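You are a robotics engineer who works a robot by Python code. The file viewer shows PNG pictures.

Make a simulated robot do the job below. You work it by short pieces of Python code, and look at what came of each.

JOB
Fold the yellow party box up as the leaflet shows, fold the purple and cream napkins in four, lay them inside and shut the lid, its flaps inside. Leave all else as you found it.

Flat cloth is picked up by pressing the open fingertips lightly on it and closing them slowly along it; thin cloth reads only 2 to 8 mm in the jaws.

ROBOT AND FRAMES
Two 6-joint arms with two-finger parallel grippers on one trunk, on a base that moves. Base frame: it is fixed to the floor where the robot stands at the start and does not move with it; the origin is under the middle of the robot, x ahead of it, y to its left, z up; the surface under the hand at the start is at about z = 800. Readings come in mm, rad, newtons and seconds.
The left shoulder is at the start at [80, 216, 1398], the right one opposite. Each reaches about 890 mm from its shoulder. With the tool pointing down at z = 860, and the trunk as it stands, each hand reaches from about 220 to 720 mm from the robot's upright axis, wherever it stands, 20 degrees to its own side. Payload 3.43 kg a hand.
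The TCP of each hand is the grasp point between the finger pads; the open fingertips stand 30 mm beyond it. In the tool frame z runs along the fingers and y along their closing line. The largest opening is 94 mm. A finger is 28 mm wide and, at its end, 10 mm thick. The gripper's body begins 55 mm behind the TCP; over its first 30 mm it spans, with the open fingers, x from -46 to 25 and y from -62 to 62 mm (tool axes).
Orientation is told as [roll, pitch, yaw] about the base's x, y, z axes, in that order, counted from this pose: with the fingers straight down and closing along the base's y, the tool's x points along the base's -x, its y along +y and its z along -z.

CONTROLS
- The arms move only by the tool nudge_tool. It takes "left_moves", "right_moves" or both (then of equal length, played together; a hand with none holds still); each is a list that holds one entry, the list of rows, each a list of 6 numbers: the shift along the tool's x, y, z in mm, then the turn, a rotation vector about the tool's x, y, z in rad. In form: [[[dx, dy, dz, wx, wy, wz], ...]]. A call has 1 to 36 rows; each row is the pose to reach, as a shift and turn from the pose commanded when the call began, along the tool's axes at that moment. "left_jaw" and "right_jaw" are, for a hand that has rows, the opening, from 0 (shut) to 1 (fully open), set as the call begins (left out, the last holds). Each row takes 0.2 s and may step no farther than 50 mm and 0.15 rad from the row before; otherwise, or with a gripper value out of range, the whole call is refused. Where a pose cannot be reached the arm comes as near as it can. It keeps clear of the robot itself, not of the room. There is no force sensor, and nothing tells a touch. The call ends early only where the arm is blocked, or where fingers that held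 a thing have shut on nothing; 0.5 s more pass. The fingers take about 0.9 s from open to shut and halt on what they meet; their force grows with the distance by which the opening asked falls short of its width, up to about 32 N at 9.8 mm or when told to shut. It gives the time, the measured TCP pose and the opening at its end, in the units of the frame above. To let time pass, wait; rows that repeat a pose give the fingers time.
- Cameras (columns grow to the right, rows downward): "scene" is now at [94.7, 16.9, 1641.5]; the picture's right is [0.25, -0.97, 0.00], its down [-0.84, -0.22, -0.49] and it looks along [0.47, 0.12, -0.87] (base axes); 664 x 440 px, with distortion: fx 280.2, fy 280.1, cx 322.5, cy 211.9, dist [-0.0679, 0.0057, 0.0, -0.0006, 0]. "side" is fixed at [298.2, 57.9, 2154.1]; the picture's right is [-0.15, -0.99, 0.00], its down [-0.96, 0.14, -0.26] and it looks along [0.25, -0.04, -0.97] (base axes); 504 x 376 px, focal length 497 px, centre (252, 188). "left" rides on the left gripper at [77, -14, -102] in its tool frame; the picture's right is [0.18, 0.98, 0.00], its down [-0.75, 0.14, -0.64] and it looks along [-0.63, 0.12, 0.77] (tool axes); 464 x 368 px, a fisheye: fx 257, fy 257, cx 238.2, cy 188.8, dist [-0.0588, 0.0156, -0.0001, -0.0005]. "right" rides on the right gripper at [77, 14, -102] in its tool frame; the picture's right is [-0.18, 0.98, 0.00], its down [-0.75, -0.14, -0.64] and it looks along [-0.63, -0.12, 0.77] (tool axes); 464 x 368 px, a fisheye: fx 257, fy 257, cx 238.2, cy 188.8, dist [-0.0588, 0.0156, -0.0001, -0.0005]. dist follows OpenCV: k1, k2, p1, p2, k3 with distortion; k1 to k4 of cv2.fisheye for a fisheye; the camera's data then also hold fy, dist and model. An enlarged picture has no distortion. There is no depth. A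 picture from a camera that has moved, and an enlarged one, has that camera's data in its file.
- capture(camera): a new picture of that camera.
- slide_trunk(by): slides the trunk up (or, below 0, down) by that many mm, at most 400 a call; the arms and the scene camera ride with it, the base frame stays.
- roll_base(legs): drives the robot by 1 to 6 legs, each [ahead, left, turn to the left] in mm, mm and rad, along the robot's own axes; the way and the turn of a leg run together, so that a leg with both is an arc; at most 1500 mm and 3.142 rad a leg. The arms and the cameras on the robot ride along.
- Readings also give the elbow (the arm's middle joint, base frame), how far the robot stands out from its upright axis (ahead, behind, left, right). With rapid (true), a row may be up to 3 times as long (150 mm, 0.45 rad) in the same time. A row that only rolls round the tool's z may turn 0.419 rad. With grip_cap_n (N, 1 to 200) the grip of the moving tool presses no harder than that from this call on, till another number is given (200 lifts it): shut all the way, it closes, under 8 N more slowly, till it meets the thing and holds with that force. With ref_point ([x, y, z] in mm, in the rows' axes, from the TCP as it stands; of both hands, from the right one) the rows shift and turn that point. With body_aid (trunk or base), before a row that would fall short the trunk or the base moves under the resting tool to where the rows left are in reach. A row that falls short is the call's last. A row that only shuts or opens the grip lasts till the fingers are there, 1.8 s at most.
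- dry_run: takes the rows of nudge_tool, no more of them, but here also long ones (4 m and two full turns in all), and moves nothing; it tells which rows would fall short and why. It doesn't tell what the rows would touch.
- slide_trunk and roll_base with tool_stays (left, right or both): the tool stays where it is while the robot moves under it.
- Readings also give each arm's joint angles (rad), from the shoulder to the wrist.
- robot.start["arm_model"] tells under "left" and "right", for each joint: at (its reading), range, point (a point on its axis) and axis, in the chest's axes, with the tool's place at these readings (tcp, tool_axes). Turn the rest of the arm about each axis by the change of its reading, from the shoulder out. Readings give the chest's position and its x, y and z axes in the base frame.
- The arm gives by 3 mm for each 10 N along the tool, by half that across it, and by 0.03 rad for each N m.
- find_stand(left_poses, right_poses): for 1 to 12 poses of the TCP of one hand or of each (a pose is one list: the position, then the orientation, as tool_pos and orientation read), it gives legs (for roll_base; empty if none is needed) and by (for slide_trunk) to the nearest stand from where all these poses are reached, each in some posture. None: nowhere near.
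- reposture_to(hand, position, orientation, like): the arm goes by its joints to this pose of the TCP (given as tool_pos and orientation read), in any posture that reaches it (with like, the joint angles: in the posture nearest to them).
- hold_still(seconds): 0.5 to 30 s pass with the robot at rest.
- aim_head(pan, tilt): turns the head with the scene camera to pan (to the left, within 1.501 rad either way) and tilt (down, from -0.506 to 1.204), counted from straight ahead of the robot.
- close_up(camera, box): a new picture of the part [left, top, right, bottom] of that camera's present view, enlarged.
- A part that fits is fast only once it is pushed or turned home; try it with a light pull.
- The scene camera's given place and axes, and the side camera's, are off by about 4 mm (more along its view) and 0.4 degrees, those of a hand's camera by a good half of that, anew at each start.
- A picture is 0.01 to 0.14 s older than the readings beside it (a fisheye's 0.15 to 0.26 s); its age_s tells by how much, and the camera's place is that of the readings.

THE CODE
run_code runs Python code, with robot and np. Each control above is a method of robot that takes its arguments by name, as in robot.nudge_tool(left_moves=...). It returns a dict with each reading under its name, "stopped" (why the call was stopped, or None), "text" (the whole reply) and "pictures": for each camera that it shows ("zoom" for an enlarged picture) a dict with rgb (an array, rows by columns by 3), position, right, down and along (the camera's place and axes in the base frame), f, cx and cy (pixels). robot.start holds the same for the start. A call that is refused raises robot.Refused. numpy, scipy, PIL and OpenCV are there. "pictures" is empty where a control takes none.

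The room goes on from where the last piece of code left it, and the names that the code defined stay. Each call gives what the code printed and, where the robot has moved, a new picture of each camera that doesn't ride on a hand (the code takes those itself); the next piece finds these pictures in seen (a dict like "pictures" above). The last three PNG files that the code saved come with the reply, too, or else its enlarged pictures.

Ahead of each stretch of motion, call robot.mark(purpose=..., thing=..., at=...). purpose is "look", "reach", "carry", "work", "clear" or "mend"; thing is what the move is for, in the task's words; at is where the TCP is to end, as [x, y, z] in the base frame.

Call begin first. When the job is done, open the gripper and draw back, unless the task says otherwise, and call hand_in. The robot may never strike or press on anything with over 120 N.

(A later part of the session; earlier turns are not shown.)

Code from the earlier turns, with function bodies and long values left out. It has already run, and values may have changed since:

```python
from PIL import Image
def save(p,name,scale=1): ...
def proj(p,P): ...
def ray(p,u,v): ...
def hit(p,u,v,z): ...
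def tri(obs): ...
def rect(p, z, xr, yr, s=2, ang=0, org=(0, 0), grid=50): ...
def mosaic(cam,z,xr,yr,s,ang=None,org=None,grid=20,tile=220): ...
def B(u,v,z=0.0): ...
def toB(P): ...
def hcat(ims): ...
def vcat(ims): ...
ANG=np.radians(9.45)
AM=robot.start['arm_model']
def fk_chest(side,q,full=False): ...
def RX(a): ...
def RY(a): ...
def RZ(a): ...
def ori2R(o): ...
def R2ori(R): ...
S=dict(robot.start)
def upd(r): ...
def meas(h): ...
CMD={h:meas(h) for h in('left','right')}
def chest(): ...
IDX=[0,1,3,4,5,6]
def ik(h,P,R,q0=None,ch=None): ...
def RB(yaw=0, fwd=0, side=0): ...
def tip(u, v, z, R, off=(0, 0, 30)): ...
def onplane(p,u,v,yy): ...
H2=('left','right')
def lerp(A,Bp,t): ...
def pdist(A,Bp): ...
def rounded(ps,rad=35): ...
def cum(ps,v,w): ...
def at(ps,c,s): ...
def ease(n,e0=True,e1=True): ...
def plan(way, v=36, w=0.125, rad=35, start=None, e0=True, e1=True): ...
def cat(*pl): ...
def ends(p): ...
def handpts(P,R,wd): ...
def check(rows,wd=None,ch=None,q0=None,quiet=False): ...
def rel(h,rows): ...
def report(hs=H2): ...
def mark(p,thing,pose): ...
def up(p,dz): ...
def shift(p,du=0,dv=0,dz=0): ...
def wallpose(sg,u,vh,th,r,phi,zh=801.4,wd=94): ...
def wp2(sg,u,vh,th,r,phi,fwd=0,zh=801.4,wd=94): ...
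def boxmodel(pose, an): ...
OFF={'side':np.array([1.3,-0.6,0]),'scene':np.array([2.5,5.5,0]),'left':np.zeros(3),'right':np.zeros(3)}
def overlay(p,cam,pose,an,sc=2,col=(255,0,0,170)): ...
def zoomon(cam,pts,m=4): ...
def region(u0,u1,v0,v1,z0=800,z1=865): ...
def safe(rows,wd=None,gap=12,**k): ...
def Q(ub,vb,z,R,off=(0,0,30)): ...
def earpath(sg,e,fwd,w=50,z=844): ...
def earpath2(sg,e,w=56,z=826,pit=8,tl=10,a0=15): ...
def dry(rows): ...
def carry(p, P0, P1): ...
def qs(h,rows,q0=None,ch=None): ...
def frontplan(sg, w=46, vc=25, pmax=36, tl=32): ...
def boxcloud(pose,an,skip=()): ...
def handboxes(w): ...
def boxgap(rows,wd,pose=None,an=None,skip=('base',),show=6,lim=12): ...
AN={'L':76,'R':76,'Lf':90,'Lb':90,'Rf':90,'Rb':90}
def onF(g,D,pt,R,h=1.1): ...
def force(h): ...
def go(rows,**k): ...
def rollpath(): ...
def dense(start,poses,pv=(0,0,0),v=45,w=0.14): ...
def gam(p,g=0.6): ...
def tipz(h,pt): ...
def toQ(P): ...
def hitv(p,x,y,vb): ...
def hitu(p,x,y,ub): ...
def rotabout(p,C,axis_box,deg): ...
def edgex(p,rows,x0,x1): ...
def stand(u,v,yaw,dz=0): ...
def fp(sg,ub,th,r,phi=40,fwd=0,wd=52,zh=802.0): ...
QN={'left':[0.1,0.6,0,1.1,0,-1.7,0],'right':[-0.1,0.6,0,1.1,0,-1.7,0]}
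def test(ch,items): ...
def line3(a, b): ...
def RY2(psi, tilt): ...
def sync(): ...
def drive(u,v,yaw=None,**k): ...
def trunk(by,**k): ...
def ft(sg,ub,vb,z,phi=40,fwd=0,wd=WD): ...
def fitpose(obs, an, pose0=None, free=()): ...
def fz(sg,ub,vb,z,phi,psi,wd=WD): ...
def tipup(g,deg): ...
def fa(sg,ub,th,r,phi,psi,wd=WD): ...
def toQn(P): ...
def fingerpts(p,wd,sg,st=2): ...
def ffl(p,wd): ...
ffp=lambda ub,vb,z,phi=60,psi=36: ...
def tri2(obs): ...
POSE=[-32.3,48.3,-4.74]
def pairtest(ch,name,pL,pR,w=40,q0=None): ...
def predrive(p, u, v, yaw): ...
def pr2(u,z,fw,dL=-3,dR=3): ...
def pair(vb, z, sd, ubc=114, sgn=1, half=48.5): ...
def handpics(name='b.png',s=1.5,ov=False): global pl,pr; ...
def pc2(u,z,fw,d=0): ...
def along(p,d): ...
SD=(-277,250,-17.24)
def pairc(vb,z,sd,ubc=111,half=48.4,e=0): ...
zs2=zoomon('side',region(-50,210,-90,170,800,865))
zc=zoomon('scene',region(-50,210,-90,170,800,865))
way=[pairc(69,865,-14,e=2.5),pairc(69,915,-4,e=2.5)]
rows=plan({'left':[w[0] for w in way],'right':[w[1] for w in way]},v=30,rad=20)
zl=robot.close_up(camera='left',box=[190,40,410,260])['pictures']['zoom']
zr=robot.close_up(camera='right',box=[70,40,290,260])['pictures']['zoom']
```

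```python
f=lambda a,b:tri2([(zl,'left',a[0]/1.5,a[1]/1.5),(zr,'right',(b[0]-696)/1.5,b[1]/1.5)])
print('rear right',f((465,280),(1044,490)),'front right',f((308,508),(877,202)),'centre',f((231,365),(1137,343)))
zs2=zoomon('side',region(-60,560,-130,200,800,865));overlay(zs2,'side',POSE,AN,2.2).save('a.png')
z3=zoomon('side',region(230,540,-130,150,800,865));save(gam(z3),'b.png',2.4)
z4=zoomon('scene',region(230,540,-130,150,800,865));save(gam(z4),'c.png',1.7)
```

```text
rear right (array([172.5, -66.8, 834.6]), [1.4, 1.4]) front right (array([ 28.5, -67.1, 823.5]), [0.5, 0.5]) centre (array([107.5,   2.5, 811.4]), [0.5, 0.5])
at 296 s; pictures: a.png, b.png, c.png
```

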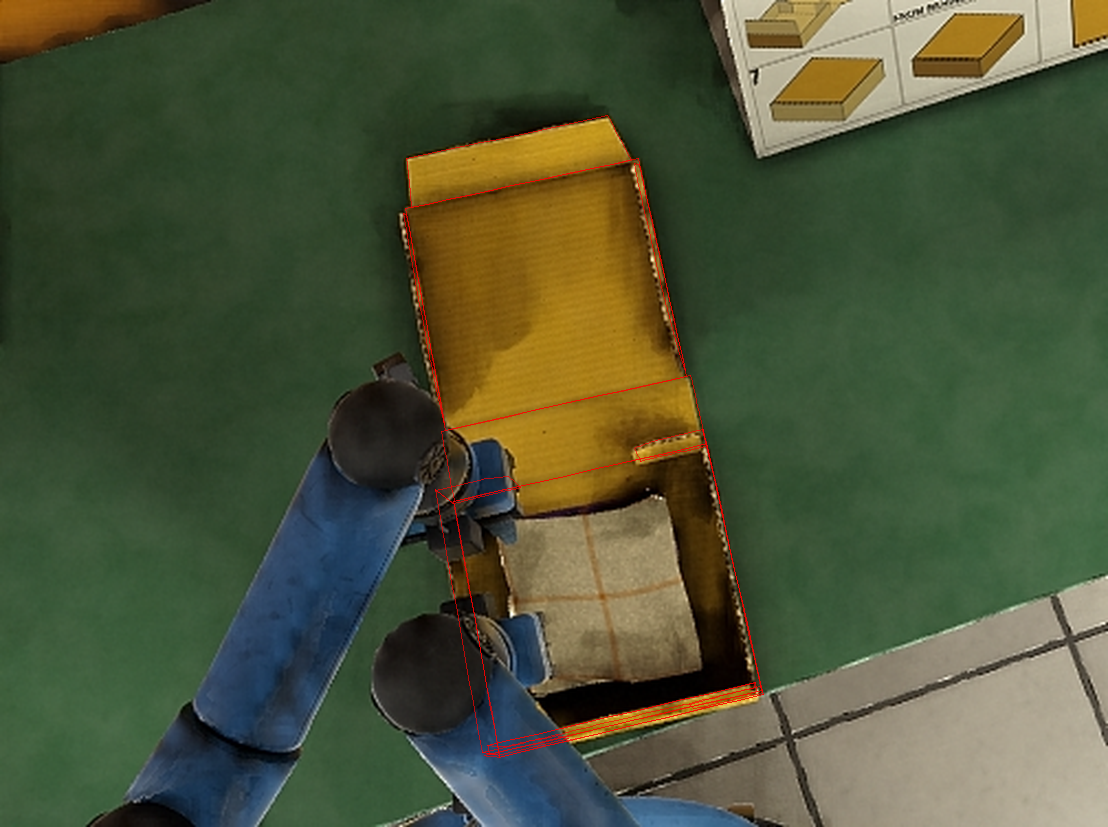

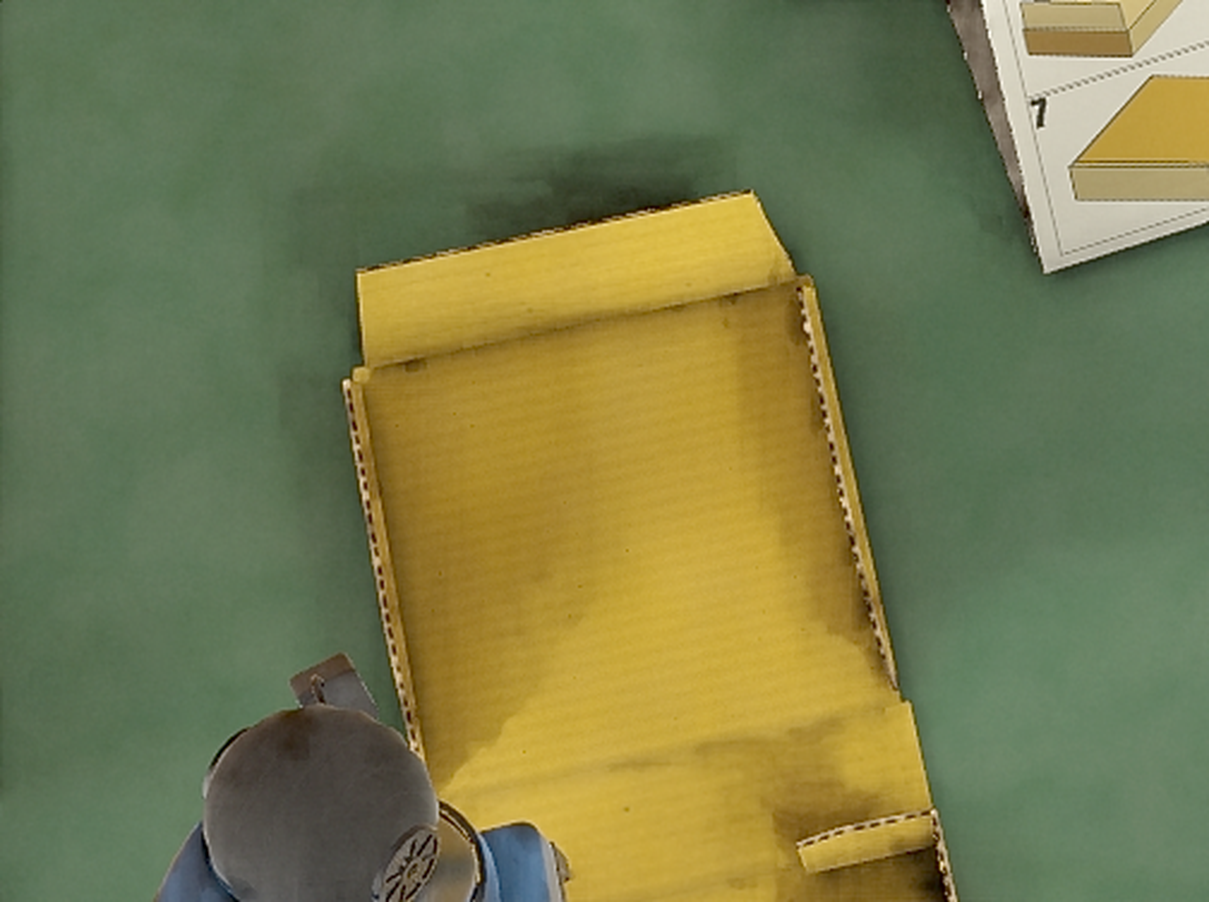

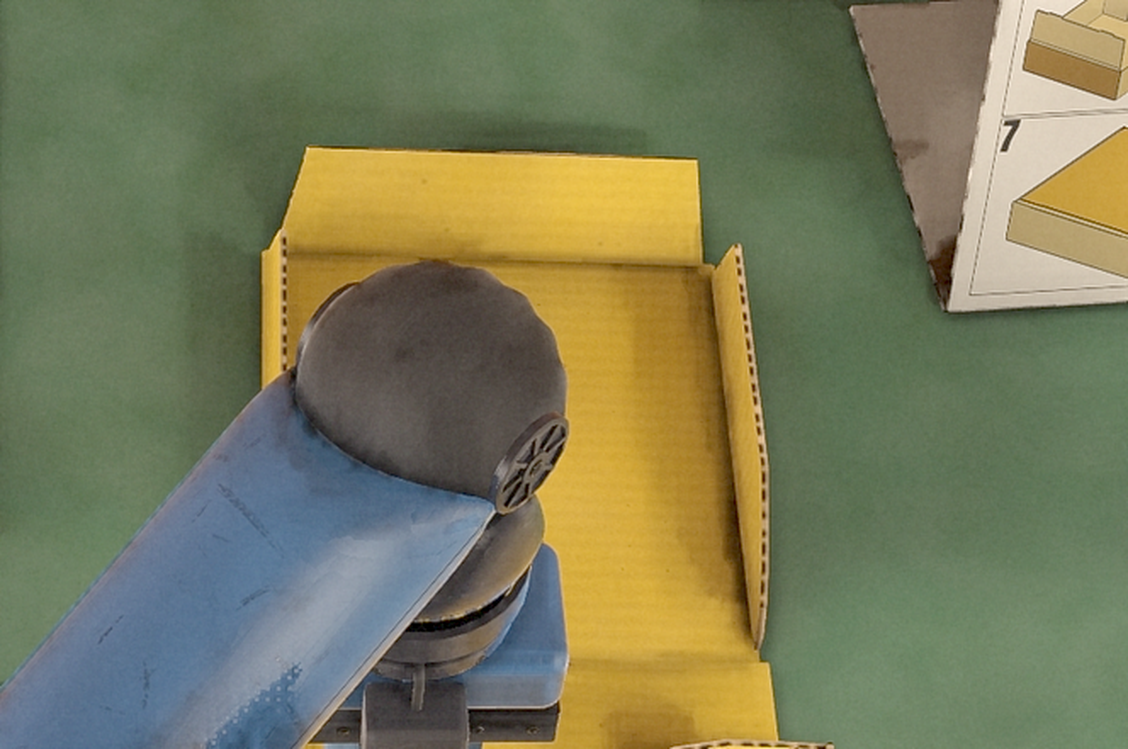

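```python
report()
print(POSE, AN)
ps=robot.capture(camera='scene')['pictures']['scene']; pd=robot.capture(camera='side')['pictures']['side']
from PIL import Image
Image.fromarray(ps['rgb']).resize((1328,880),Image.LANCZOS).save('a.png')
Image.fromarray(pd['rgb']).resize((1260,940),Image.LANCZOS).save('b.png')
```

```text
left TCP(box) [135.6 105.4 945.2] off cmd [-0.2 -0.3  0.5] rot [-0.003 -0.001  0.003] w 22.4
  right TCP(box) [ 31.4 113.7 944.4] off cmd [-0.1 -0.6 -0.2] rot [ 0.001 -0.002  0.001] w 21.9
[-32.3, 48.3, -4.74] {'L': 88, 'R': 90, 'Lf': 90, 'Lb': 90, 'Rf': 90, 'Rb': 90, 'F': 88.5, 'F2': 90, 'F3': 90, 'DR': 94, 'DF': 63.46, 'DL': 97}
at 296 s; pictures: a.png, b.png
```

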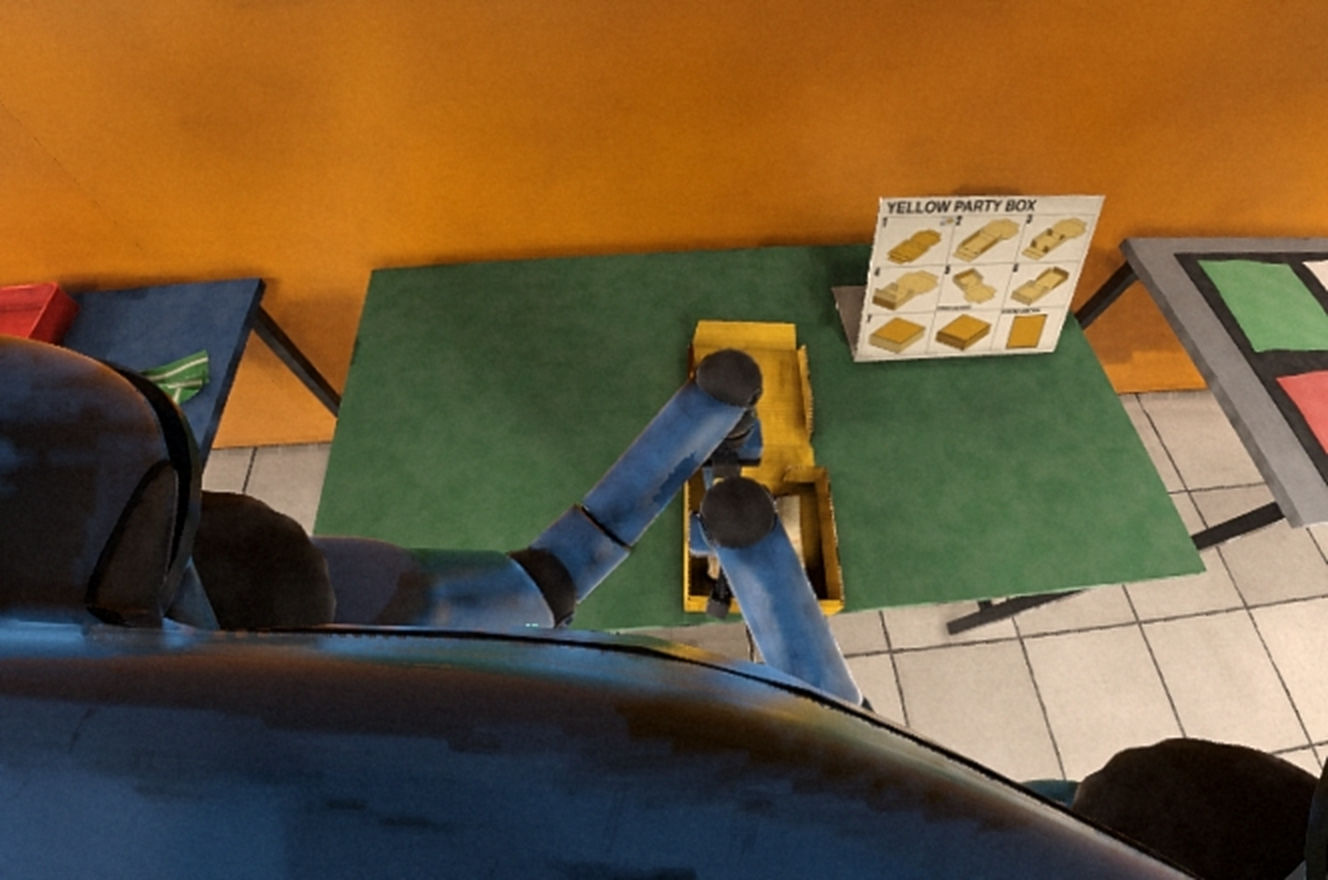

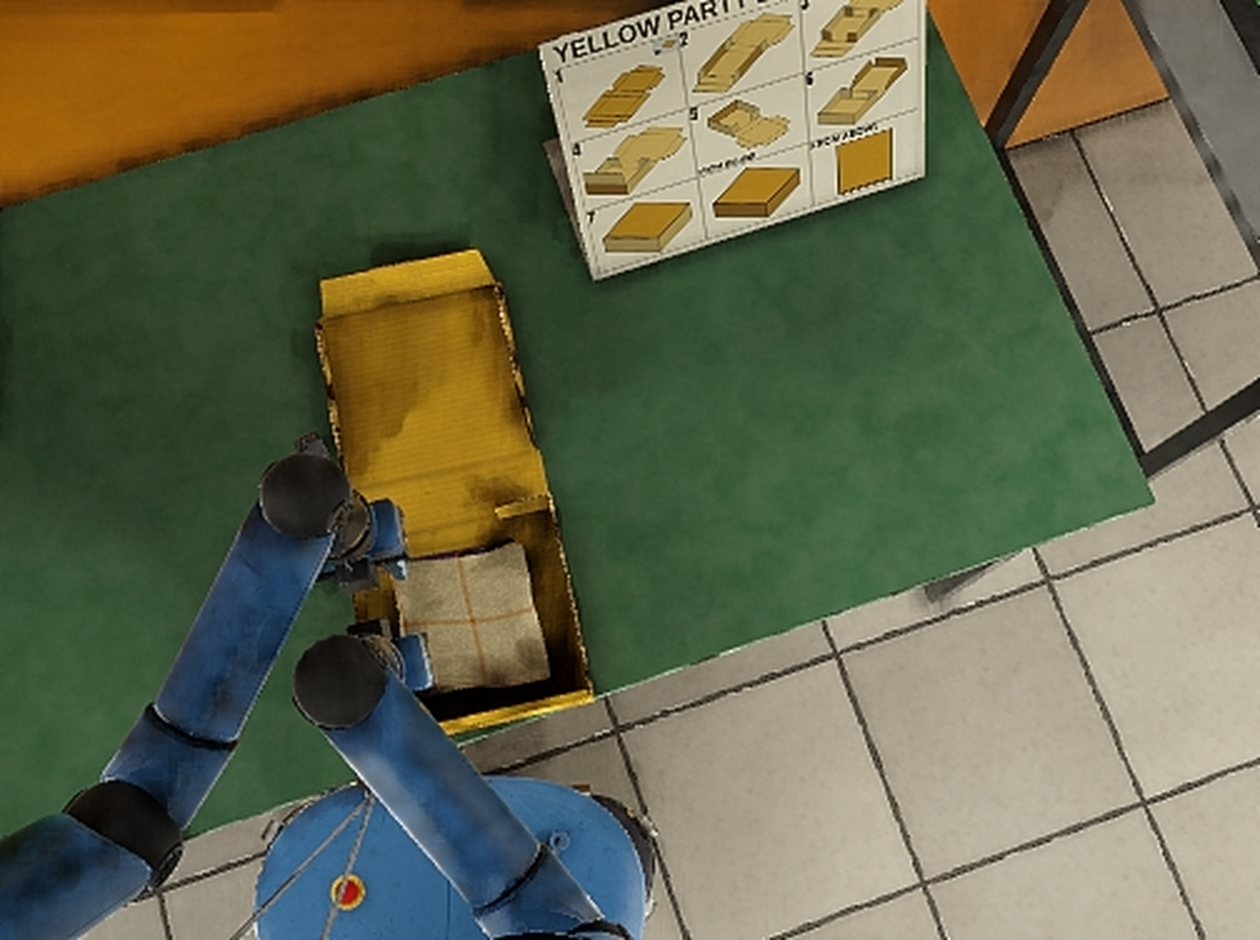

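```python
print({h:np.round(AM[h]['range'],2).tolist() for h in H2}, IDX, QN)
print({k:v for k,v in S.items() if k not in('text','pictures')})
z=robot.close_up(camera='side',box=[215,40,385,120])['pictures']['zoom']; Image.fromarray(z['rgb']).save('a.png')
```

```text
{'left': [[-1.87, 1.87], [-1.15, 2.16], [0.0, 0.0], [0.03, 2.57], [-2.86, 2.86], [-2.01, 2.01], [-3.0, 3.0]], 'right': [[-1.87, 1.87], [-1.15, 2.16], [0.0, 0.0], [0.03, 2.57], [-2.86, 2.86], [-2.01, 2.01], [-3.0, 3.0]]} [0, 1, 3, 4, 5, 6] {'left': [0.1, 0.6, 0, 1.1, 0, -1.7, 0], 'right': [-0.1, 0.6, 0, 1.1, 0, -1.7, 0]}
{'stopped': None, 'clock': 296.1, 'left_tool_pos': [556.0, 273.3, 945.2], 'left_orientation': [0.073, -0.112, -3.065], 'left_width': 22.4, 'left_joint angles': [-0.504, 0.223, 0.0, 1.641, 0.136, -1.897, -2.375], 'left_elbow': [326.0, 478.0, 1092.0], 'right_tool_pos': [451.9, 264.4, 944.4], 'right_orientation': [-0.07, -0.15, 0.094], 'right_width': 21.9, 'right_joint angles': [-0.696, -0.157, 0.0, 2.075, -0.133, -1.813, 0.431], 'right_elbow': [156.0, 111.0, 1074.0], 'trunk travel left (down, up)': [-769.0, 71.0], 'robot x, y, heading': [122.4, 341.9, -0.139], 'stands out': [550.0, 370.0, 350.0, 350.0], 'chest position': [123.7, 346.2, 1437.2], 'chest axes': [[0.9905, -0.1377, -0.0001], [0.1377, 0.9905, -0.0004], [0.0001, 0.0003, 1.0]], 'head pan, tilt': [0.255, 1.061], "left joints allow a turn about the tool's z of": [0.524, -5.236], "right joints allow a turn about the tool's z of": [1.571, -3.316], 'right hand out of reach, approached as far as the arm can': "row 9 (row 9: the arm would meet the robot's body; short by 7.0 mm and 0.0 rad)"}
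at 296 s; pictures: a.png
```

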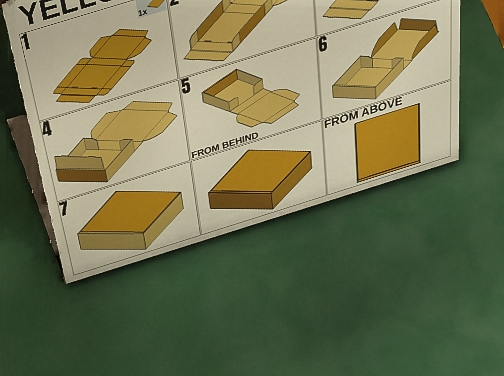

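```python
def withpose(pose,f,*a,**k):
    global POSE
    old=POSE;POSE=list(pose)
    try:return f(*a,**k)
    finally:POSE=old
def lgrip(pose,K,D,DF,g=32,vg=15,dt=14,ext=0,cam=1):
    m=boxmodel(pose,{**AN,'K':K,'D':D,'DF':DF});M=m['MDF'];X,Y,Z=M[:3,:3].T;c,s=np.cos(np.radians(g)),np.sin(np.radians(g))
    z=-(c*X+s*Y);x=cam*(-s*X+c*Y);y=np.cross(z,x);R=np.stack([x,y,z],1)
    return (M[:3,3]+dt*X+vg*Y+ext*m['MD'][:3,0]-30*z,R)
def rwall(pose,tilt=50,vb=-68,z=850,ub=2.5):return withpose(pose,Q,ub,vb,z,RB(90,0,tilt))
def lidpt(th,s,K=90,h=1.1):
    D=np.array([221+63.5*np.cos(np.radians(K)),801.4+63.5*np.sin(np.radians(K))]);t=np.radians(th)
    return D+s*np.array([-np.cos(t),np.sin(t)])+h*np.array([np.sin(t),np.cos(t)])
def strad(pose,th,pitch,e=33,w=46,vb=-45,side=0,K=90):
    u,z=lidpt(th,212-e,K);return withpose(pose,Q,u,vb,z,RY(-pitch)@RZ(-np.degrees(ANG))@RB(90,0,side) if False else RB(90,pitch,side),(0,-w/2,30))
print((RZ(-np.degrees(ANG))@RB(90,0,0)).round(2))
def seq(T,g,p0,dyaw=0,dv=0,pend=105):
    out=[]
    path=[(0,0,0),(15,7,.03),(30,12,.1),(45,17,.2),(60,22,.35),(75,25,.5),(88,27,.65),(90,40,.85),(90,58,1)]
    for K,D,f in path:
        pose=[POSE[0]+T*f,POSE[1]+dv*f,POSE[2]+dyaw*f];pit=p0+(pend-8-p0)*((K+D)/148)**1.5
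        out.append((lgrip(pose,K,D,90+pit-K-D,g),rwall(pose)))
    L=lgrip(pose,90,65,90+pend-155,g)
    out.append((L,strad(pose,25,-5,side=15)));out.append((along(L,-55),strad(pose,25,-5,side=15)))
    blk=withpose(pose,Q,230,-20,838,RB(-90,0,-20))
    out.append((withpose(pose,Q,60,120,1000,RB(-90,50,-30)),strad(pose,25,-5,side=15)))
    out.append((blk,strad(pose,25,-5,side=15)));out.append((blk,strad(pose,14,42,side=5)));out.append((blk,strad(pose,0,0,side=5)))
    return out
def evalseq(sq,ch,verbose=False):
    q={'left':[0,.8,0,.8,0,-1.5,-.8],'right':[0,.2,0,1.8,0,-1.6,1.8]};worst=9;err=0;cl=1e9;dq=0
    for i,(L,R_) in enumerate(sq):
        for h,p in(('left',L),('right',R_)):
            qn,e,m=ik(h,*p,q0=q[h],ch=ch)
            if 0<i<9:dq=max(dq,np.abs(qn-q[h]).max())
            q[h]=qn;worst=min(worst,m);err=max(err,e)
            pts=np.array(fk_chest(h,qn,True)[2]);fa_=np.array([pts[3]+(pts[5]-pts[3])*t for t in np.linspace(0,1,6)]);c=np.hypot(fa_[:,0],fa_[:,1]).min();cl=min(cl,c)
            if verbose:print(i,h,qn.round(2),'e %.1f m %.2f c %.0f elbow z %.0f'%(e,m,c,pts[3][2]+ch[0][2]))
    return err,worst,cl,dq
import time,itertools
t0=time.time();res=[]
for T,(u,v,hd,dz) in itertools.product((130,200),[(-270,v,hd,dz) for v in(0,80,160,240) for hd in(-5,-20) for dz in(-20,-90)]):
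    r=evalseq(seq(T,32,18),stand(u,v,hd,dz));res.append((T,u,v,hd,dz,*np.round(r,2)))
for r in res:print(r)
print(time.time()-t0)
```

```text
[[-0. -1.  0.]
 [-1.  0.  0.]
 [ 0.  0. -1.]]
(130, -270, 0, -5, -20, np.float64(274.17), np.float64(0.0), np.float64(139.26), np.float64(0.86))
(130, -270, 0, -5, -90, np.float64(297.44), np.float64(0.0), np.float64(139.4), np.float64(0.57))
(130, -270, 0, -20, -20, np.float64(294.16), np.float64(0.0), np.float64(79.68), np.float64(2.72))
(130, -270, 0, -20, -90, np.float64(329.91), np.float64(0.0), np.float64(73.25), np.float64(0.52))
(130, -270, 80, -5, -20, np.float64(261.45), np.float64(0.0), np.float64(139.26), np.float64(0.77))
(130, -270, 80, -5, -90, np.float64(275.18), np.float64(0.0), np.float64(131.16), np.float64(0.58))
(130, -270, 80, -20, -20, np.float64(294.0), np.float64(0.0), np.float64(139.25), np.float64(0.54))
(130, -270, 80, -20, -90, np.float64(319.7), np.float64(0.0), np.float64(139.29), np.float64(0.6))
(130, -270, 160, -5, -20, np.float64(256.62), np.float64(0.0), np.float64(125.52), np.float64(1.46))
(130, -270, 160, -5, -90, np.float64(266.88), np.float64(0.0), np.float64(139.24), np.float64(1.2))
(130, -270, 160, -20, -20, np.float64(295.62), np.float64(0.0), np.float64(109.66), np.float64(1.06))
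(130, -270, 160, -20, -90, np.float64(310.57), np.float64(0.0), np.float64(102.08), np.float64(1.06))
(130, -270, 240, -5, -20, np.float64(302.63), np.float64(0.0), np.float64(81.99), np.float64(1.56))
(130, -270, 240, -5, -90, np.float64(273.96), np.float64(0.0), np.float64(107.54), np.float64(0.85))
(130, -270, 240, -20, -20, np.float64(293.35), np.float64(0.0), np.float64(89.99), np.float64(1.63))
(130, -270, 240, -20, -90, np.float64(313.69), np.float64(0.0), np.float64(74.47), np.float64(0.76))
(200, -270, 0, -5, -20, np.float64(318.13), np.float64(0.0), np.float64(139.25), np.float64(0.85))
(200, -270, 0, -5, -90, np.float64(343.16), np.float64(0.0), np.float64(139.28), np.float64(0.67))
(200, -270, 0, -20, -20, np.float64(251.16), np.float64(0.0), np.float64(72.57), np.float64(0.54))
(200, -270, 0, -20, -90, np.float64(272.45), np.float64(0.0), np.float64(55.44), np.float64(0.45))
(200, -270, 80, -5, -20, np.float64(312.37), np.float64(0.0), np.float64(139.24), np.float64(1.34))
(200, -270, 80, -5, -90, np.float64(327.05), np.float64(0.0), np.float64(139.86), np.float64(1.13))
(200, -270, 80, -20, -20, np.float64(333.06), np.float64(0.0), np.float64(139.28), np.float64(1.59))
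(200, -270, 80, -20, -90, np.float64(365.87), np.float64(0.0), np.float64(139.26), np.float64(1.72))
(200, -270, 160, -5, -20, np.float64(310.65), np.float64(0.0), np.float64(125.52), np.float64(0.8))
(200, -270, 160, -5, -90, np.float64(319.07), np.float64(0.0), np.float64(139.25), np.float64(1.31))
(200, -270, 160, -20, -20, np.float64(343.41), np.float64(0.0), np.float64(109.66), np.float64(1.07))
(200, -270, 160, -20, -90, np.float64(364.54), np.float64(0.0), np.float64(139.53), np.float64(1.61))
(200, -270, 240, -5, -20, np.float64(289.14), np.float64(0.0), np.float64(82.02), np.float64(1.75))
(200, -270, 240, -5, -90, np.float64(324.13), np.float64(0.0), np.float64(107.54), np.float64(1.01))
(200, -270, 240, -20, -20, np.float64(280.04), np.float64(0.0), np.float64(89.99), np.float64(1.72))
(200, -270, 240, -20, -90, np.float64(368.17), np.float64(0.0), np.float64(74.47), np.float64(0.97))
13.441276788711548
at 296 s; pictures: none, as the robot has not moved
```

```python
evalseq(seq(150,32,18),stand(-270,80,-10,-50),True)
m=AM['left'];print(np.round(m['point'],0),np.round(m['axis'],2),m['at'],m['tcp'])
```

```text
0 left [-0.05  0.75  0.    0.6   0.6  -1.05 -1.75] e 0.0 m 0.57 c 408 elbow z 1108
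0 right [ 1.87 -1.13  0.    2.31  0.18 -2.01  2.96] e 128.6 m 0.00 c 140 elbow z 1159
1 left [-0.05  0.58  0.    1.2   0.51 -1.34 -1.55] e 0.0 m 0.67 c 370 elbow z 1065
1 right [ 1.87 -1.13  0.    2.31  0.19 -2.01  2.97] e 131.4 m 0.00 c 140 elbow z 1160
2 left [-0.07  0.46  0.    1.62  0.47 -1.49 -1.46] e 0.0 m 0.52 c 339 elbow z 1039
2 right [ 1.87 -1.14  0.    2.31  0.21 -1.99  2.97] e 138.0 m 0.00 c 141 elbow z 1164
3 left [-0.1   0.31  0.    1.99  0.43 -1.54 -1.42] e 0.0 m 0.47 c 302 elbow z 1014
3 right [ 1.87 -1.15  0.    2.29  0.25 -1.97  2.98] e 147.5 m 0.00 c 141 elbow z 1167
4 left [-0.15  0.11  0.    2.29  0.37 -1.46 -1.45] e 0.0 m 0.28 c 257 elbow z 992
4 right [ 1.87 -1.15  0.    2.27  0.3  -1.96  3.  ] e 162.0 m 0.00 c 142 elbow z 1167
5 left [-0.22 -0.16  0.    2.47  0.3  -1.19 -1.53] e 0.0 m 0.10 c 228 elbow z 984
5 right [ 1.87 -1.15  0.    2.23  0.34 -1.95  3.  ] e 176.7 m 0.00 c 141 elbow z 1167
6 left [-0.31 -0.42  0.    2.49  0.25 -0.79 -1.62] e 0.0 m 0.07 c 230 elbow z 1002
6 right [ 1.87 -1.15  0.    2.2   0.38 -1.93  3.  ] e 191.8 m 0.00 c 141 elbow z 1167
7 left [-0.37 -0.56  0.    2.35  0.32 -0.34 -1.82] e 0.0 m 0.22 c 231 elbow z 1021
7 right [ 1.87 -1.15  0.    2.15  0.44 -1.91  3.  ] e 212.2 m 0.00 c 140 elbow z 1167
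8 left [-0.42 -0.6   0.    2.04 -0.21  0.23 -1.43] e 0.0 m 0.52 c 229 elbow z 1028
8 right [ 1.87 -1.15  0.    2.11  0.48 -1.88  3.  ] e 227.7 m 0.00 c 140 elbow z 1167
9 left [-0.45 -0.57  0.    1.86 -0.07  0.5  -1.64] e 0.0 m 0.58 c 229 elbow z 1023
9 right [ 1.87 -1.15  0.    2.37  0.58 -2.    2.91] e 295.4 m 0.00 c 141 elbow z 1167
10 left [-0.42 -0.69  0.    1.86 -0.1   0.62 -1.62] e 0.0 m 0.47 c 229 elbow z 1044
10 right [ 1.87 -1.15  0.    2.37  0.58 -2.    2.91] e 295.4 m 0.00 c 141 elbow z 1167
11 left [ 0.03 -0.45  0.    2.54  0.3  -1.15 -1.24] e 0.0 m 0.03 c 214 elbow z 1005
11 right [ 1.87 -1.15  0.    2.37  0.58 -2.    2.91] e 295.4 m 0.00 c 141 elbow z 1167
12 left [-0.18  0.55  0.    1.14  0.34 -1.59 -1.27] e 0.0 m 0.42 c 345 elbow z 1058
12 right [ 1.87 -1.15  0.    2.37  0.58 -2.    2.91] e 295.4 m 0.00 c 141 elbow z 1167
13 left [-0.18  0.55  0.    1.14  0.34 -1.59 -1.27] e 0.0 m 0.42 c 345 elbow z 1058
13 right [ 1.87 -1.15  0.    1.84  0.98 -1.64  2.3 ] e 162.4 m 0.00 c 139 elbow z 1167
14 left [-0.18  0.55  0.    1.14  0.34 -1.59 -1.27] e 0.0 m 0.42 c 345 elbow z 1058
14 right [ 1.87 -1.15  0.    1.98  0.66 -1.52  2.51] e 255.2 m 0.00 c 139 elbow z 1167
[[  80.  216.  102.]
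 [  80.  216.    0.]
 [ 106.  231. -104.]
 [ 198.  284. -338.]
 [ 291.  337. -333.]
 [ 464.  437. -251.]
 [ 464.  437. -321.]] [[-0.   -0.    1.  ]
 [ 0.5  -0.87  0.  ]
 [ 0.    0.    0.  ]
 [ 0.5  -0.87  0.  ]
 [-0.8  -0.46 -0.38]
 [ 0.5  -0.87  0.  ]
 [-0.    0.    1.  ]] [0.52273, 0.28117, 0.0, 1.68005, 0.00035, -1.96105, -0.5229] [464.4, 437.1, -456.0]
at 296 s; pictures: none, as the robot has not moved
```

```python
def swing(T,g,p0,dyaw=0,dv=0,pend=97,n=16,**k):
    path=np.array([(0,0,0),(15,7,.03),(30,12,.1),(45,17,.2),(60,22,.35),(75,25,.5),(88,27,.65),(90,40,.85),(90,58,1)],float);E=path[:,0]+path[:,1];out=[]
    for e in np.linspace(0,148,n+1):
        K,D,f=[np.interp(e,E,path[:,i]) for i in range(3)]
        pose=[POSE[0]+T*f,POSE[1]+dv*f,POSE[2]+dyaw*f];pit=p0+(pend-p0)*(e/148)**1.5
        out.append((lgrip(pose,K,D,90+pit-K-D,g,**k),rwall(pose)))
    return out,pose
def seq(T,g,p0,dyaw=0,dv=0,pend=105):
    out,pose=swing(T,g,p0,dyaw,dv,pend-8,12)
    L=lgrip(pose,90,65,90+pend-155,g)
    out.append((L,strad(pose,25,-3,side=20)));out.append((along(L,-50),strad(pose,25,-3,side=20)))
    blk=withpose(pose,Q,230,-20,838,RB(-90,5,-15))
    out.append((withpose(pose,Q,90,150,980,RB(-90,50,-35)),strad(pose,25,-3,side=20)))
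    out.append((blk,strad(pose,25,-3,side=20)));out.append((blk,strad(pose,14,42,side=5)));out.append((blk,strad(pose,0,0,side=5)))
    return out
def evalseq(sq,ch,verbose=False):
    q={'left':[0,.8,0,.8,.5,-1.2,-1.5],'right':[0,-.4,0,2.0,-.8,-1.5,1.5]};worst={h:9 for h in H2};err=0;cl={h:1e9 for h in H2};dq=0;sg=9
    for i,(L,R_) in enumerate(sq):
        for h,p in(('left',L),('right',R_)):
            qn,e,m=ik(h,*p,q0=q[h],ch=ch)
            if e>1:
                for s in([0,-.3,0,2,0,-1.6,x] for x in(-1.5,0,1.5)):
                    c_=ik(h,*p,q0=s,ch=ch)
                    if c_[1]<e-1:qn,e,m=c_
            if 0<i<13:dq=max(dq,np.abs(qn-q[h]).max())
            q[h]=qn;worst[h]=min(worst[h],m);err=max(err,e);sg=min(sg,abs(qn[5]))
            pts=np.array(fk_chest(h,qn,True)[2]);fa_=np.array([pts[3]+(pts[5]-pts[3])*t for t in np.linspace(0,1,6)]);c=np.hypot(fa_[:,0],fa_[:,1]).min();cl[h]=min(cl[h],c)
            if verbose:print(i,h,qn.round(2),'e %.1f m %.2f c %.0f elbow z %.0f'%(e,m,c,pts[3][2]+ch[0][2]))
    return 'err %.0f marg %.2f %.2f clear %.0f %.0f dq %.2f sing %.2f'%(err,worst['left'],worst['right'],cl['left'],cl['right'],dq,sg)
for T,v,hd,dz in itertools.product((150,210),(-40,10,60),(0,-12),(-50,-90)):
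    print(T,v,hd,dz,evalseq(seq(T,35,18),stand(-268,v,hd,dz)))
evalseq(seq(180,35,18),stand(-268,0,-5,-70),True)
```

```text
150 -40 0 -50 err 8 marg 0.09 0.00 clear 144 188 dq 2.79 sing 0.91
150 -40 0 -90 err 28 marg 0.04 0.00 clear 142 188 dq 2.78 sing 0.92
150 -40 -12 -50 err 0 marg 0.00 0.00 clear 57 171 dq 2.89 sing 1.12
150 -40 -12 -90 err 20 marg 0.00 0.00 clear 45 171 dq 2.88 sing 1.13
150 10 0 -50 err 17 marg 0.12 0.00 clear 200 202 dq 2.58 sing 0.62
150 10 0 -90 err 37 marg 0.04 0.00 clear 201 201 dq 2.57 sing 0.61
150 10 -12 -50 err 10 marg 0.02 0.00 clear 107 186 dq 2.71 sing 0.74
150 10 -12 -90 err 30 marg 0.00 0.00 clear 108 186 dq 2.69 sing 0.76
150 60 0 -50 err 25 marg 0.15 0.00 clear 212 185 dq 2.08 sing 0.35
150 60 0 -90 err 45 marg 0.07 0.00 clear 216 184 dq 2.16 sing 0.31
150 60 -12 -50 err 20 marg 0.04 0.00 clear 175 202 dq 2.19 sing 0.36
150 60 -12 -90 err 39 marg 0.00 0.00 clear 182 202 dq 2.15 sing 0.36
210 -40 0 -50 err 8 marg 0.18 0.00 clear 175 205 dq 2.77 sing 0.87
210 -40 0 -90 err 20 marg 0.13 0.00 clear 173 205 dq 2.77 sing 0.86
210 -40 -12 -50 err 0 marg 0.10 0.06 clear 115 188 dq 2.84 sing 1.01
210 -40 -12 -90 err 8 marg 0.03 0.00 clear 108 188 dq 2.83 sing 1.01
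210 10 0 -50 err 11 marg 0.18 0.00 clear 207 215 dq 2.61 sing 0.64
210 10 0 -90 err 31 marg 0.13 0.00 clear 208 215 dq 2.63 sing 0.63
210 10 -12 -50 err 0 marg 0.11 0.01 clear 151 200 dq 2.69 sing 0.74
210 10 -12 -90 err 19 marg 0.02 0.00 clear 150 200 dq 2.69 sing 0.74
210 60 0 -50 err 20 marg 0.18 0.00 clear 228 185 dq 2.33 sing 0.42
210 60 0 -90 err 40 marg 0.16 0.00 clear 228 184 dq 2.41 sing 0.40
210 60 -12 -50 err 9 marg 0.12 0.00 clear 204 213 dq 2.40 sing 0.48
210 60 -12 -90 err 29 marg 0.03 0.00 clear 204 213 dq 2.42 sing 0.45
0 left [ 0.01  0.76  0.    0.62  0.67 -1.17 -1.88] e 0.0 m 0.59 c 418 elbow z 1092
0 right [-0.23 -0.56  0.    2.25  0.85 -1.47 -1.34] e 0.0 m 0.32 c 228 elbow z 1001
1 left [ 0.01  0.67  0.    0.96  0.63 -1.34 -1.74] e 0.0 m 0.67 c 399 elbow z 1068
1 right [-0.23 -0.55  0.    2.24  0.85 -1.48 -1.33] e 0.0 m 0.32 c 228 elbow z 1000
2 left [ 0.01  0.6   0.    1.25  0.62 -1.46 -1.65] e 0.0 m 0.55 c 382 elbow z 1049
2 right [-0.23 -0.54  0.    2.24  0.85 -1.49 -1.33] e 0.0 m 0.33 c 228 elbow z 998
3 left [ 0.01  0.53  0.    1.5   0.61 -1.55 -1.59] e 0.0 m 0.46 c 366 elbow z 1033
3 right [-0.22 -0.51  0.    2.22  0.85 -1.5  -1.33] e 0.0 m 0.34 c 228 elbow z 994
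4 left [ 0.01  0.45  0.    1.73  0.62 -1.61 -1.56] e 0.0 m 0.40 c 349 elbow z 1018
4 right [-0.21 -0.49  0.    2.21  0.85 -1.51 -1.32] e 0.0 m 0.36 c 229 elbow z 990
5 left [ 0.02  0.37  0.    1.95  0.62 -1.63 -1.54] e 0.0 m 0.38 c 328 elbow z 1003
5 right [-0.2  -0.45  0.    2.19  0.85 -1.53 -1.32] e 0.0 m 0.38 c 229 elbow z 986
6 left [ 0.02  0.27  0.    2.14  0.62 -1.61 -1.56] e 0.0 m 0.40 c 304 elbow z 988
6 right [-0.2  -0.4   0.    2.16  0.85 -1.54 -1.31] e 0.0 m 0.41 c 227 elbow z 980
7 left [ 0.03  0.13  0.    2.31  0.63 -1.54 -1.62] e 0.0 m 0.25 c 273 elbow z 974
7 right [-0.19 -0.35  0.    2.12  0.85 -1.56 -1.3 ] e 0.0 m 0.44 c 227 elbow z 975
8 left [ 0.04 -0.04  0.    2.44  0.66 -1.39 -1.73] e 0.0 m 0.13 c 239 elbow z 964
8 right [-0.18 -0.3   0.    2.08  0.85 -1.57 -1.3 ] e 0.0 m 0.43 c 229 elbow z 971
9 left [ 0.06 -0.25  0.    2.49  0.73 -1.16 -1.94] e 0.0 m 0.08 c 214 elbow z 968
9 right [-0.17 -0.24  0.    2.03  0.86 -1.59 -1.29] e 0.0 m 0.42 c 226 elbow z 967
10 left [ 0.08 -0.41  0.    2.43  0.92 -0.91 -2.27] e 0.0 m 0.14 c 209 elbow z 981
10 right [-0.16 -0.16  0.    1.97  0.86 -1.6  -1.29] e 0.0 m 0.41 c 227 elbow z 964
11 left [ 0.09 -0.51  0.    2.29  1.28 -0.74 -2.76] e 0.0 m 0.24 c 208 elbow z 993
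11 right [-0.16 -0.1   0.    1.9   0.86 -1.61 -1.29] e 0.0 m 0.40 c 230 elbow z 964
12 left [ 0.11 -0.53  0.    2.07 -1.4   0.73 -0.22] e 0.0 m 0.49 c 206 elbow z 996
12 right [-0.15 -0.05  0.    1.85  0.86 -1.61 -1.3 ] e 0.0 m 0.40 c 235 elbow z 964
13 left [ 0.11 -0.51  0.    1.9  -1.09  0.83 -0.62] e 0.0 m 0.64 c 206 elbow z 994
13 right [-0.43  0.26  0.    1.95  0.4  -2.01 -0.94] e 19.0 m 0.00 c 256 elbow z 988
14 left [ 0.37 -0.59  0.    1.91 -1.18  1.09 -0.57] e 0.0 m 0.56 c 173 elbow z 1006
14 right [-0.43  0.26  0.    1.95  0.4  -2.01 -0.94] e 19.0 m 0.00 c 256 elbow z 988
15 left [ 0.41 -0.18  0.    2.31 -2.43  1.38  1.6 ] e 0.0 m 0.25 c 212 elbow z 965
15 right [-0.43  0.26  0.    1.95  0.4  -2.01 -0.94] e 19.0 m 0.00 c 256 elbow z 988
16 left [-0.16  0.57  0.    1.18  0.24 -1.62 -1.36] e 0.0 m 0.39 c 353 elbow z 1044
16 right [-0.43  0.26  0.    1.95  0.4  -2.01 -0.94] e 19.0 m 0.00 c 256 elbow z 988
17 left [-0.16  0.57  0.    1.18  0.24 -1.62 -1.36] e 0.0 m 0.39 c 353 elbow z 1044
17 right [-0.87 -0.07  0.    2.08 -0.49 -1.45 -0.76] e 0.0 m 0.48 c 201 elbow z 964
18 left [-0.16  0.57  0.    1.18  0.24 -1.62 -1.36] e 0.0 m 0.39 c 353 elbow z 1044
18 right [-0.59  0.24  0.    1.81  0.08 -2.01 -0.95] e 0.0 m 0.00 c 234 elbow z 985
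at 296 s; pictures: none, as the robot has not moved
```

```python
def press(pose,th,s=65,pitch=0,vb=0,side=0,dn=0,yaw=90,K=90,off=(0,10,30)):
    u,z=lidpt(th,s,K,1.1-dn);return withpose(pose,Q,u,vb,z,RB(yaw,pitch,side),off)
def flappt(th,DF,d,K=90,h=1.1):
    C=lidpt(th,212,K,0);a=np.radians(DF-th);return C+d*np.array([-np.cos(a),-np.sin(a)])+h*np.array([-np.sin(a),np.cos(a)])
def tuck(pose,th,DF,d=36,pitch=30,w=94,vb=0,side=-10,h=1.1,K=90):
    u,z=flappt(th,DF,d,K,h);return withpose(pose,Q,u,vb,z,RB(-90,pitch,side),(0,w/2+10,30))
print((RZ(-np.degrees(ANG))@RB(-90,0,0)).round(2))
def seq(T,g,p0,dyaw=0,dv=0,pend=80):
    out,pose=swing(T,g,p0,dyaw,dv,pend-3,12)
    L=lgrip(pose,90,68,90+pend-158,g);Rp=press(pose,22,pitch=0,side=0)
    out.append((L,Rp));out.append((along(L,-35),Rp))
    out.append((tuck(pose,22,55),Rp));out.append((tuck(pose,13,102),press(pose,13)));out.append((withpose(pose,Q,30,0,866,RB(-90,25,-10),(0,47,30)),press(pose,13)))
    return out
print('here',evalseq(seq(240,35,20),stand(-281,244.5,-17.4,-110)))
for T,v,hd,dz in itertools.product((150,200),(10,60,110),(0,-12),(-30,-70)):
    print(T,v,hd,dz,evalseq(seq(T,33,20),stand(-268,v,hd,dz)))
```

```text
[[-0.  1.  0.]
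 [ 1.  0.  0.]
 [ 0.  0. -1.]]
here err 62 marg 0.24 0.00 clear 210 194 dq 0.31 sing 0.46
150 10 0 -30 err 13 marg 0.01 0.17 clear 212 218 dq 0.45 sing 0.52
150 10 0 -70 err 0 marg 0.03 0.06 clear 211 218 dq 0.42 sing 0.55
150 10 -12 -30 err 0 marg 0.01 0.28 clear 142 229 dq 0.47 sing 0.68
150 10 -12 -70 err 21 marg 0.00 0.17 clear 142 229 dq 0.44 sing 0.69
150 60 0 -30 err 18 marg 0.07 0.12 clear 194 185 dq 0.43 sing 0.20
150 60 0 -70 err 2 marg 0.06 0.01 clear 193 184 dq 0.58 sing 0.27
150 60 -12 -30 err 0 marg 0.03 0.23 clear 204 219 dq 0.45 sing 0.18
150 60 -12 -70 err 16 marg 0.00 0.12 clear 204 219 dq 0.32 sing 0.21
150 110 0 -30 err 27 marg 0.18 0.05 clear 178 139 dq 0.69 sing 0.11
150 110 0 -70 err 10 marg 0.12 0.00 clear 178 140 dq 0.45 sing 0.21
150 110 -12 -30 err 0 marg 0.08 0.15 clear 192 195 dq 0.40 sing 0.16
150 110 -12 -70 err 1 marg 0.00 0.07 clear 191 195 dq 0.34 sing 0.22
200 10 0 -30 err 13 marg 0.05 0.28 clear 215 218 dq 0.45 sing 0.57
200 10 0 -70 err 0 marg 0.12 0.16 clear 215 218 dq 0.41 sing 0.61
200 10 -12 -30 err 0 marg 0.00 0.47 clear 168 229 dq 0.42 sing 0.68
200 10 -12 -70 err 0 marg 0.00 0.34 clear 167 229 dq 0.38 sing 0.70
200 60 0 -30 err 18 marg 0.18 0.23 clear 210 185 dq 0.43 sing 0.33
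200 60 0 -70 err 2 marg 0.15 0.11 clear 210 184 dq 0.57 sing 0.40
200 60 -12 -30 err 0 marg 0.00 0.35 clear 217 219 dq 0.42 sing 0.34
200 60 -12 -70 err 0 marg 0.02 0.26 clear 217 219 dq 0.33 sing 0.39
200 110 0 -30 err 27 marg 0.18 0.05 clear 197 139 dq 0.68 sing 0.17
200 110 0 -70 err 10 marg 0.18 0.00 clear 197 140 dq 0.44 sing 0.28
200 110 -12 -30 err 0 marg 0.15 0.15 clear 212 195 dq 0.40 sing 0.10
200 110 -12 -70 err 0 marg 0.07 0.07 clear 211 195 dq 0.33 sing 0.20
at 296 s; pictures: none, as the robot has not moved
```

```python
sq=seq(210,32,20)
for st in[(-268,35,-4,-55),(-268,35,-6,-50),(-268,45,-5,-55)]:print(st,evalseq(sq,stand(*st)))
evalseq(sq,stand(-268,35,-4,-55),True)
# clearances at the grips
for g,vg in((32,15),(28,15),(28,22),(32,25)):
    print(g,vg);boxgap({'left':[lgrip(POSE,0,0,110,g,vg)]},{'left':60},an={**AN,'DF':110},skip=('base','DF','D'),lim=40);boxgap({'left':[lgrip(POSE,0,0,110,g,vg)]},{'left':3},an={**AN,'DF':110},skip=('base','DF'),lim=40)
for th in(40,35,32,29):
    boxgap({'right':[rwall(POSE)]},{'right':9},an={**AN,'K':90,'D':90-th,'DF':20},skip=('base','F','F2','F3','Rf','R'),lim=40)
boxgap({'right':[rwall(POSE)]},{'right':26},skip=('base','F','F2','F3','Rf'),lim=40)
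```

```text
(-268, 35, -4, -55) err 0 marg 0.13 0.25 clear 221 215 dq 0.36 sing 0.46
(-268, 35, -6, -50) err 0 marg 0.12 0.30 clear 219 219 dq 0.37 sing 0.46
(-268, 45, -5, -55) err 0 marg 0.12 0.26 clear 220 211 dq 0.35 sing 0.41
0 left [-0.09  0.79  0.    0.55  0.63 -1.04 -1.84] e 0.0 m 0.51 c 408 elbow z 1113
0 right [ 0.02 -0.57  0.    2.21  0.87 -1.61 -1.53] e 0.0 m 0.36 c 215 elbow z 1018
1 left [-0.09  0.68  0.    0.91  0.56 -1.23 -1.7 ] e 0.0 m 0.77 c 387 elbow z 1085
1 right [ 0.01 -0.56  0.    2.2   0.87 -1.62 -1.52] e 0.0 m 0.37 c 215 elbow z 1017
2 left [-0.09  0.61  0.    1.19  0.54 -1.37 -1.6 ] e 0.0 m 0.63 c 371 elbow z 1067
2 right [ 0.01 -0.55  0.    2.19  0.87 -1.62 -1.51] e 0.0 m 0.37 c 215 elbow z 1014
3 left [-0.09  0.55  0.    1.44  0.52 -1.48 -1.54] e 0.0 m 0.52 c 357 elbow z 1053
3 right [ 0.01 -0.52  0.    2.18  0.87 -1.62 -1.5 ] e 0.0 m 0.38 c 215 elbow z 1010
4 left [-0.1   0.49  0.    1.66  0.51 -1.56 -1.49] e 0.0 m 0.44 c 342 elbow z 1040
4 right [ 0.   -0.49  0.    2.16  0.87 -1.63 -1.49] e 0.0 m 0.38 c 216 elbow z 1006
5 left [-0.1   0.41  0.    1.87  0.5  -1.62 -1.46] e 0.0 m 0.39 c 325 elbow z 1026
5 right [-0.   -0.45  0.    2.14  0.87 -1.64 -1.47] e 0.0 m 0.37 c 217 elbow z 1001
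6 left [-0.11  0.34  0.    2.05  0.49 -1.64 -1.45] e 0.0 m 0.37 c 306 elbow z 1013
6 right [-0.01 -0.39  0.    2.1   0.88 -1.64 -1.45] e 0.0 m 0.36 c 218 elbow z 994
7 left [-0.12  0.23  0.    2.22  0.48 -1.61 -1.47] e 0.0 m 0.35 c 283 elbow z 999
7 right [-0.01 -0.34  0.    2.06  0.88 -1.65 -1.44] e 0.0 m 0.36 c 217 elbow z 989
8 left [-0.13  0.09  0.    2.35  0.47 -1.52 -1.51] e 0.0 m 0.21 c 255 elbow z 986
8 right [-0.02 -0.28  0.    2.02  0.88 -1.66 -1.42] e 0.0 m 0.35 c 218 elbow z 984
9 left [-0.14 -0.08  0.    2.44  0.46 -1.35 -1.6 ] e 0.0 m 0.13 c 232 elbow z 979
9 right [-0.02 -0.2   0.    1.96  0.88 -1.66 -1.41] e 0.0 m 0.35 c 221 elbow z 981
10 left [-0.15 -0.23  0.    2.42  0.49 -1.11 -1.74] e 0.0 m 0.14 c 225 elbow z 982
10 right [-0.03 -0.12  0.    1.87  0.88 -1.66 -1.4 ] e 0.0 m 0.35 c 228 elbow z 979
11 left [-0.15 -0.35  0.    2.34  0.6  -0.84 -1.95] e 0.0 m 0.22 c 226 elbow z 990
11 right [-0.03 -0.04  0.    1.79  0.88 -1.66 -1.4 ] e 0.0 m 0.35 c 238 elbow z 979
12 left [-0.15 -0.43  0.    2.2   0.85 -0.59 -2.3 ] e 0.0 m 0.36 c 225 elbow z 998
12 right [-0.03  0.02  0.    1.73  0.88 -1.65 -1.4 ] e 0.0 m 0.36 c 248 elbow z 981
13 left [-0.16 -0.49  0.    2.1   1.14 -0.46 -2.64] e 0.0 m 0.36 c 227 elbow z 1005
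13 right [-0.45  0.75  0.    1.    0.   -1.75 -1.11] e 0.0 m 0.25 c 341 elbow z 1104
14 left [-0.07 -0.58  0.    2.16  1.25 -0.53 -2.76] e 0.0 m 0.24 c 222 elbow z 1019
14 right [-0.45  0.75  0.    1.    0.   -1.75 -1.11] e 0.0 m 0.25 c 341 elbow z 1104
15 left [-0.63 -0.27  0.    2.33 -0.17 -1.53 -0.95] e 0.0 m 0.24 c 221 elbow z 984
15 right [-0.45  0.75  0.    1.    0.   -1.75 -1.11] e 0.0 m 0.25 c 341 elbow z 1104
16 left [-0.58 -0.27  0.    2.16 -0.15 -1.36 -0.96] e 0.0 m 0.40 c 224 elbow z 984
16 right [-0.45  0.74  0.    0.99  0.   -1.73 -1.11] e 0.0 m 0.27 c 338 elbow z 1100
17 left [-0.49 -0.17  0.    2.1  -0.06 -1.46 -1.06] e 0.0 m 0.47 c 228 elbow z 979
17 right [-0.45  0.74  0.    0.99  0.   -1.73 -1.11] e 0.0 m 0.27 c 338 elbow z 1100
32 15
 boxgap left ['0:12 body/DL']
 boxgap left ['0:3 tip/D']
28 15
 boxgap left ['0:19 body/DL']
 boxgap left ['0:3 tip/D']
28 22
 boxgap left ['0:13 body/DL']
 boxgap left ['0:3 tip/D']
32 25
 boxgap left ['0:4 body/DL']
 boxgap left ['0:2 tip/D']
 boxgap right ['0:14 body/DR']
 boxgap right ['0:13 body/DR']
 boxgap right ['0:12 bump/DR']
 boxgap right ['0:10 bump/DR']
 boxgap right ['0:3 finger/R']
at 296 s; pictures: none, as the robot has not moved
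```

```python
zs=zoomon('side',region(230,540,-120,150,800,865));zc=zoomon('scene',region(230,540,-120,150,800,865))
hcat([overlay(zs,'side',POSE,AN,1.6,col=(255,0,0,110)),overlay(zs,'side',POSE,AN,1.6,col=(255,0,0,0))]).save('a.png')
hcat([overlay(zc,'scene',POSE,AN,1.3,col=(255,0,0,110)),overlay(zc,'scene',POSE,AN,1.3,col=(255,0,0,0))]).save('b.png')
handpics('c.png',1.6,True)
print(zs['rgb'].shape,zc['rgb'].shape,OFF)
```

```text
(376, 504, 3) (441, 664, 3) {'side': array([ 1.3, -0.6,  0. ]), 'scene': array([2.5, 5.5, 0. ]), 'left': array([0., 0., 0.]), 'right': array([0., 0., 0.])}
at 296 s; pictures: a.png, b.png, c.png
```

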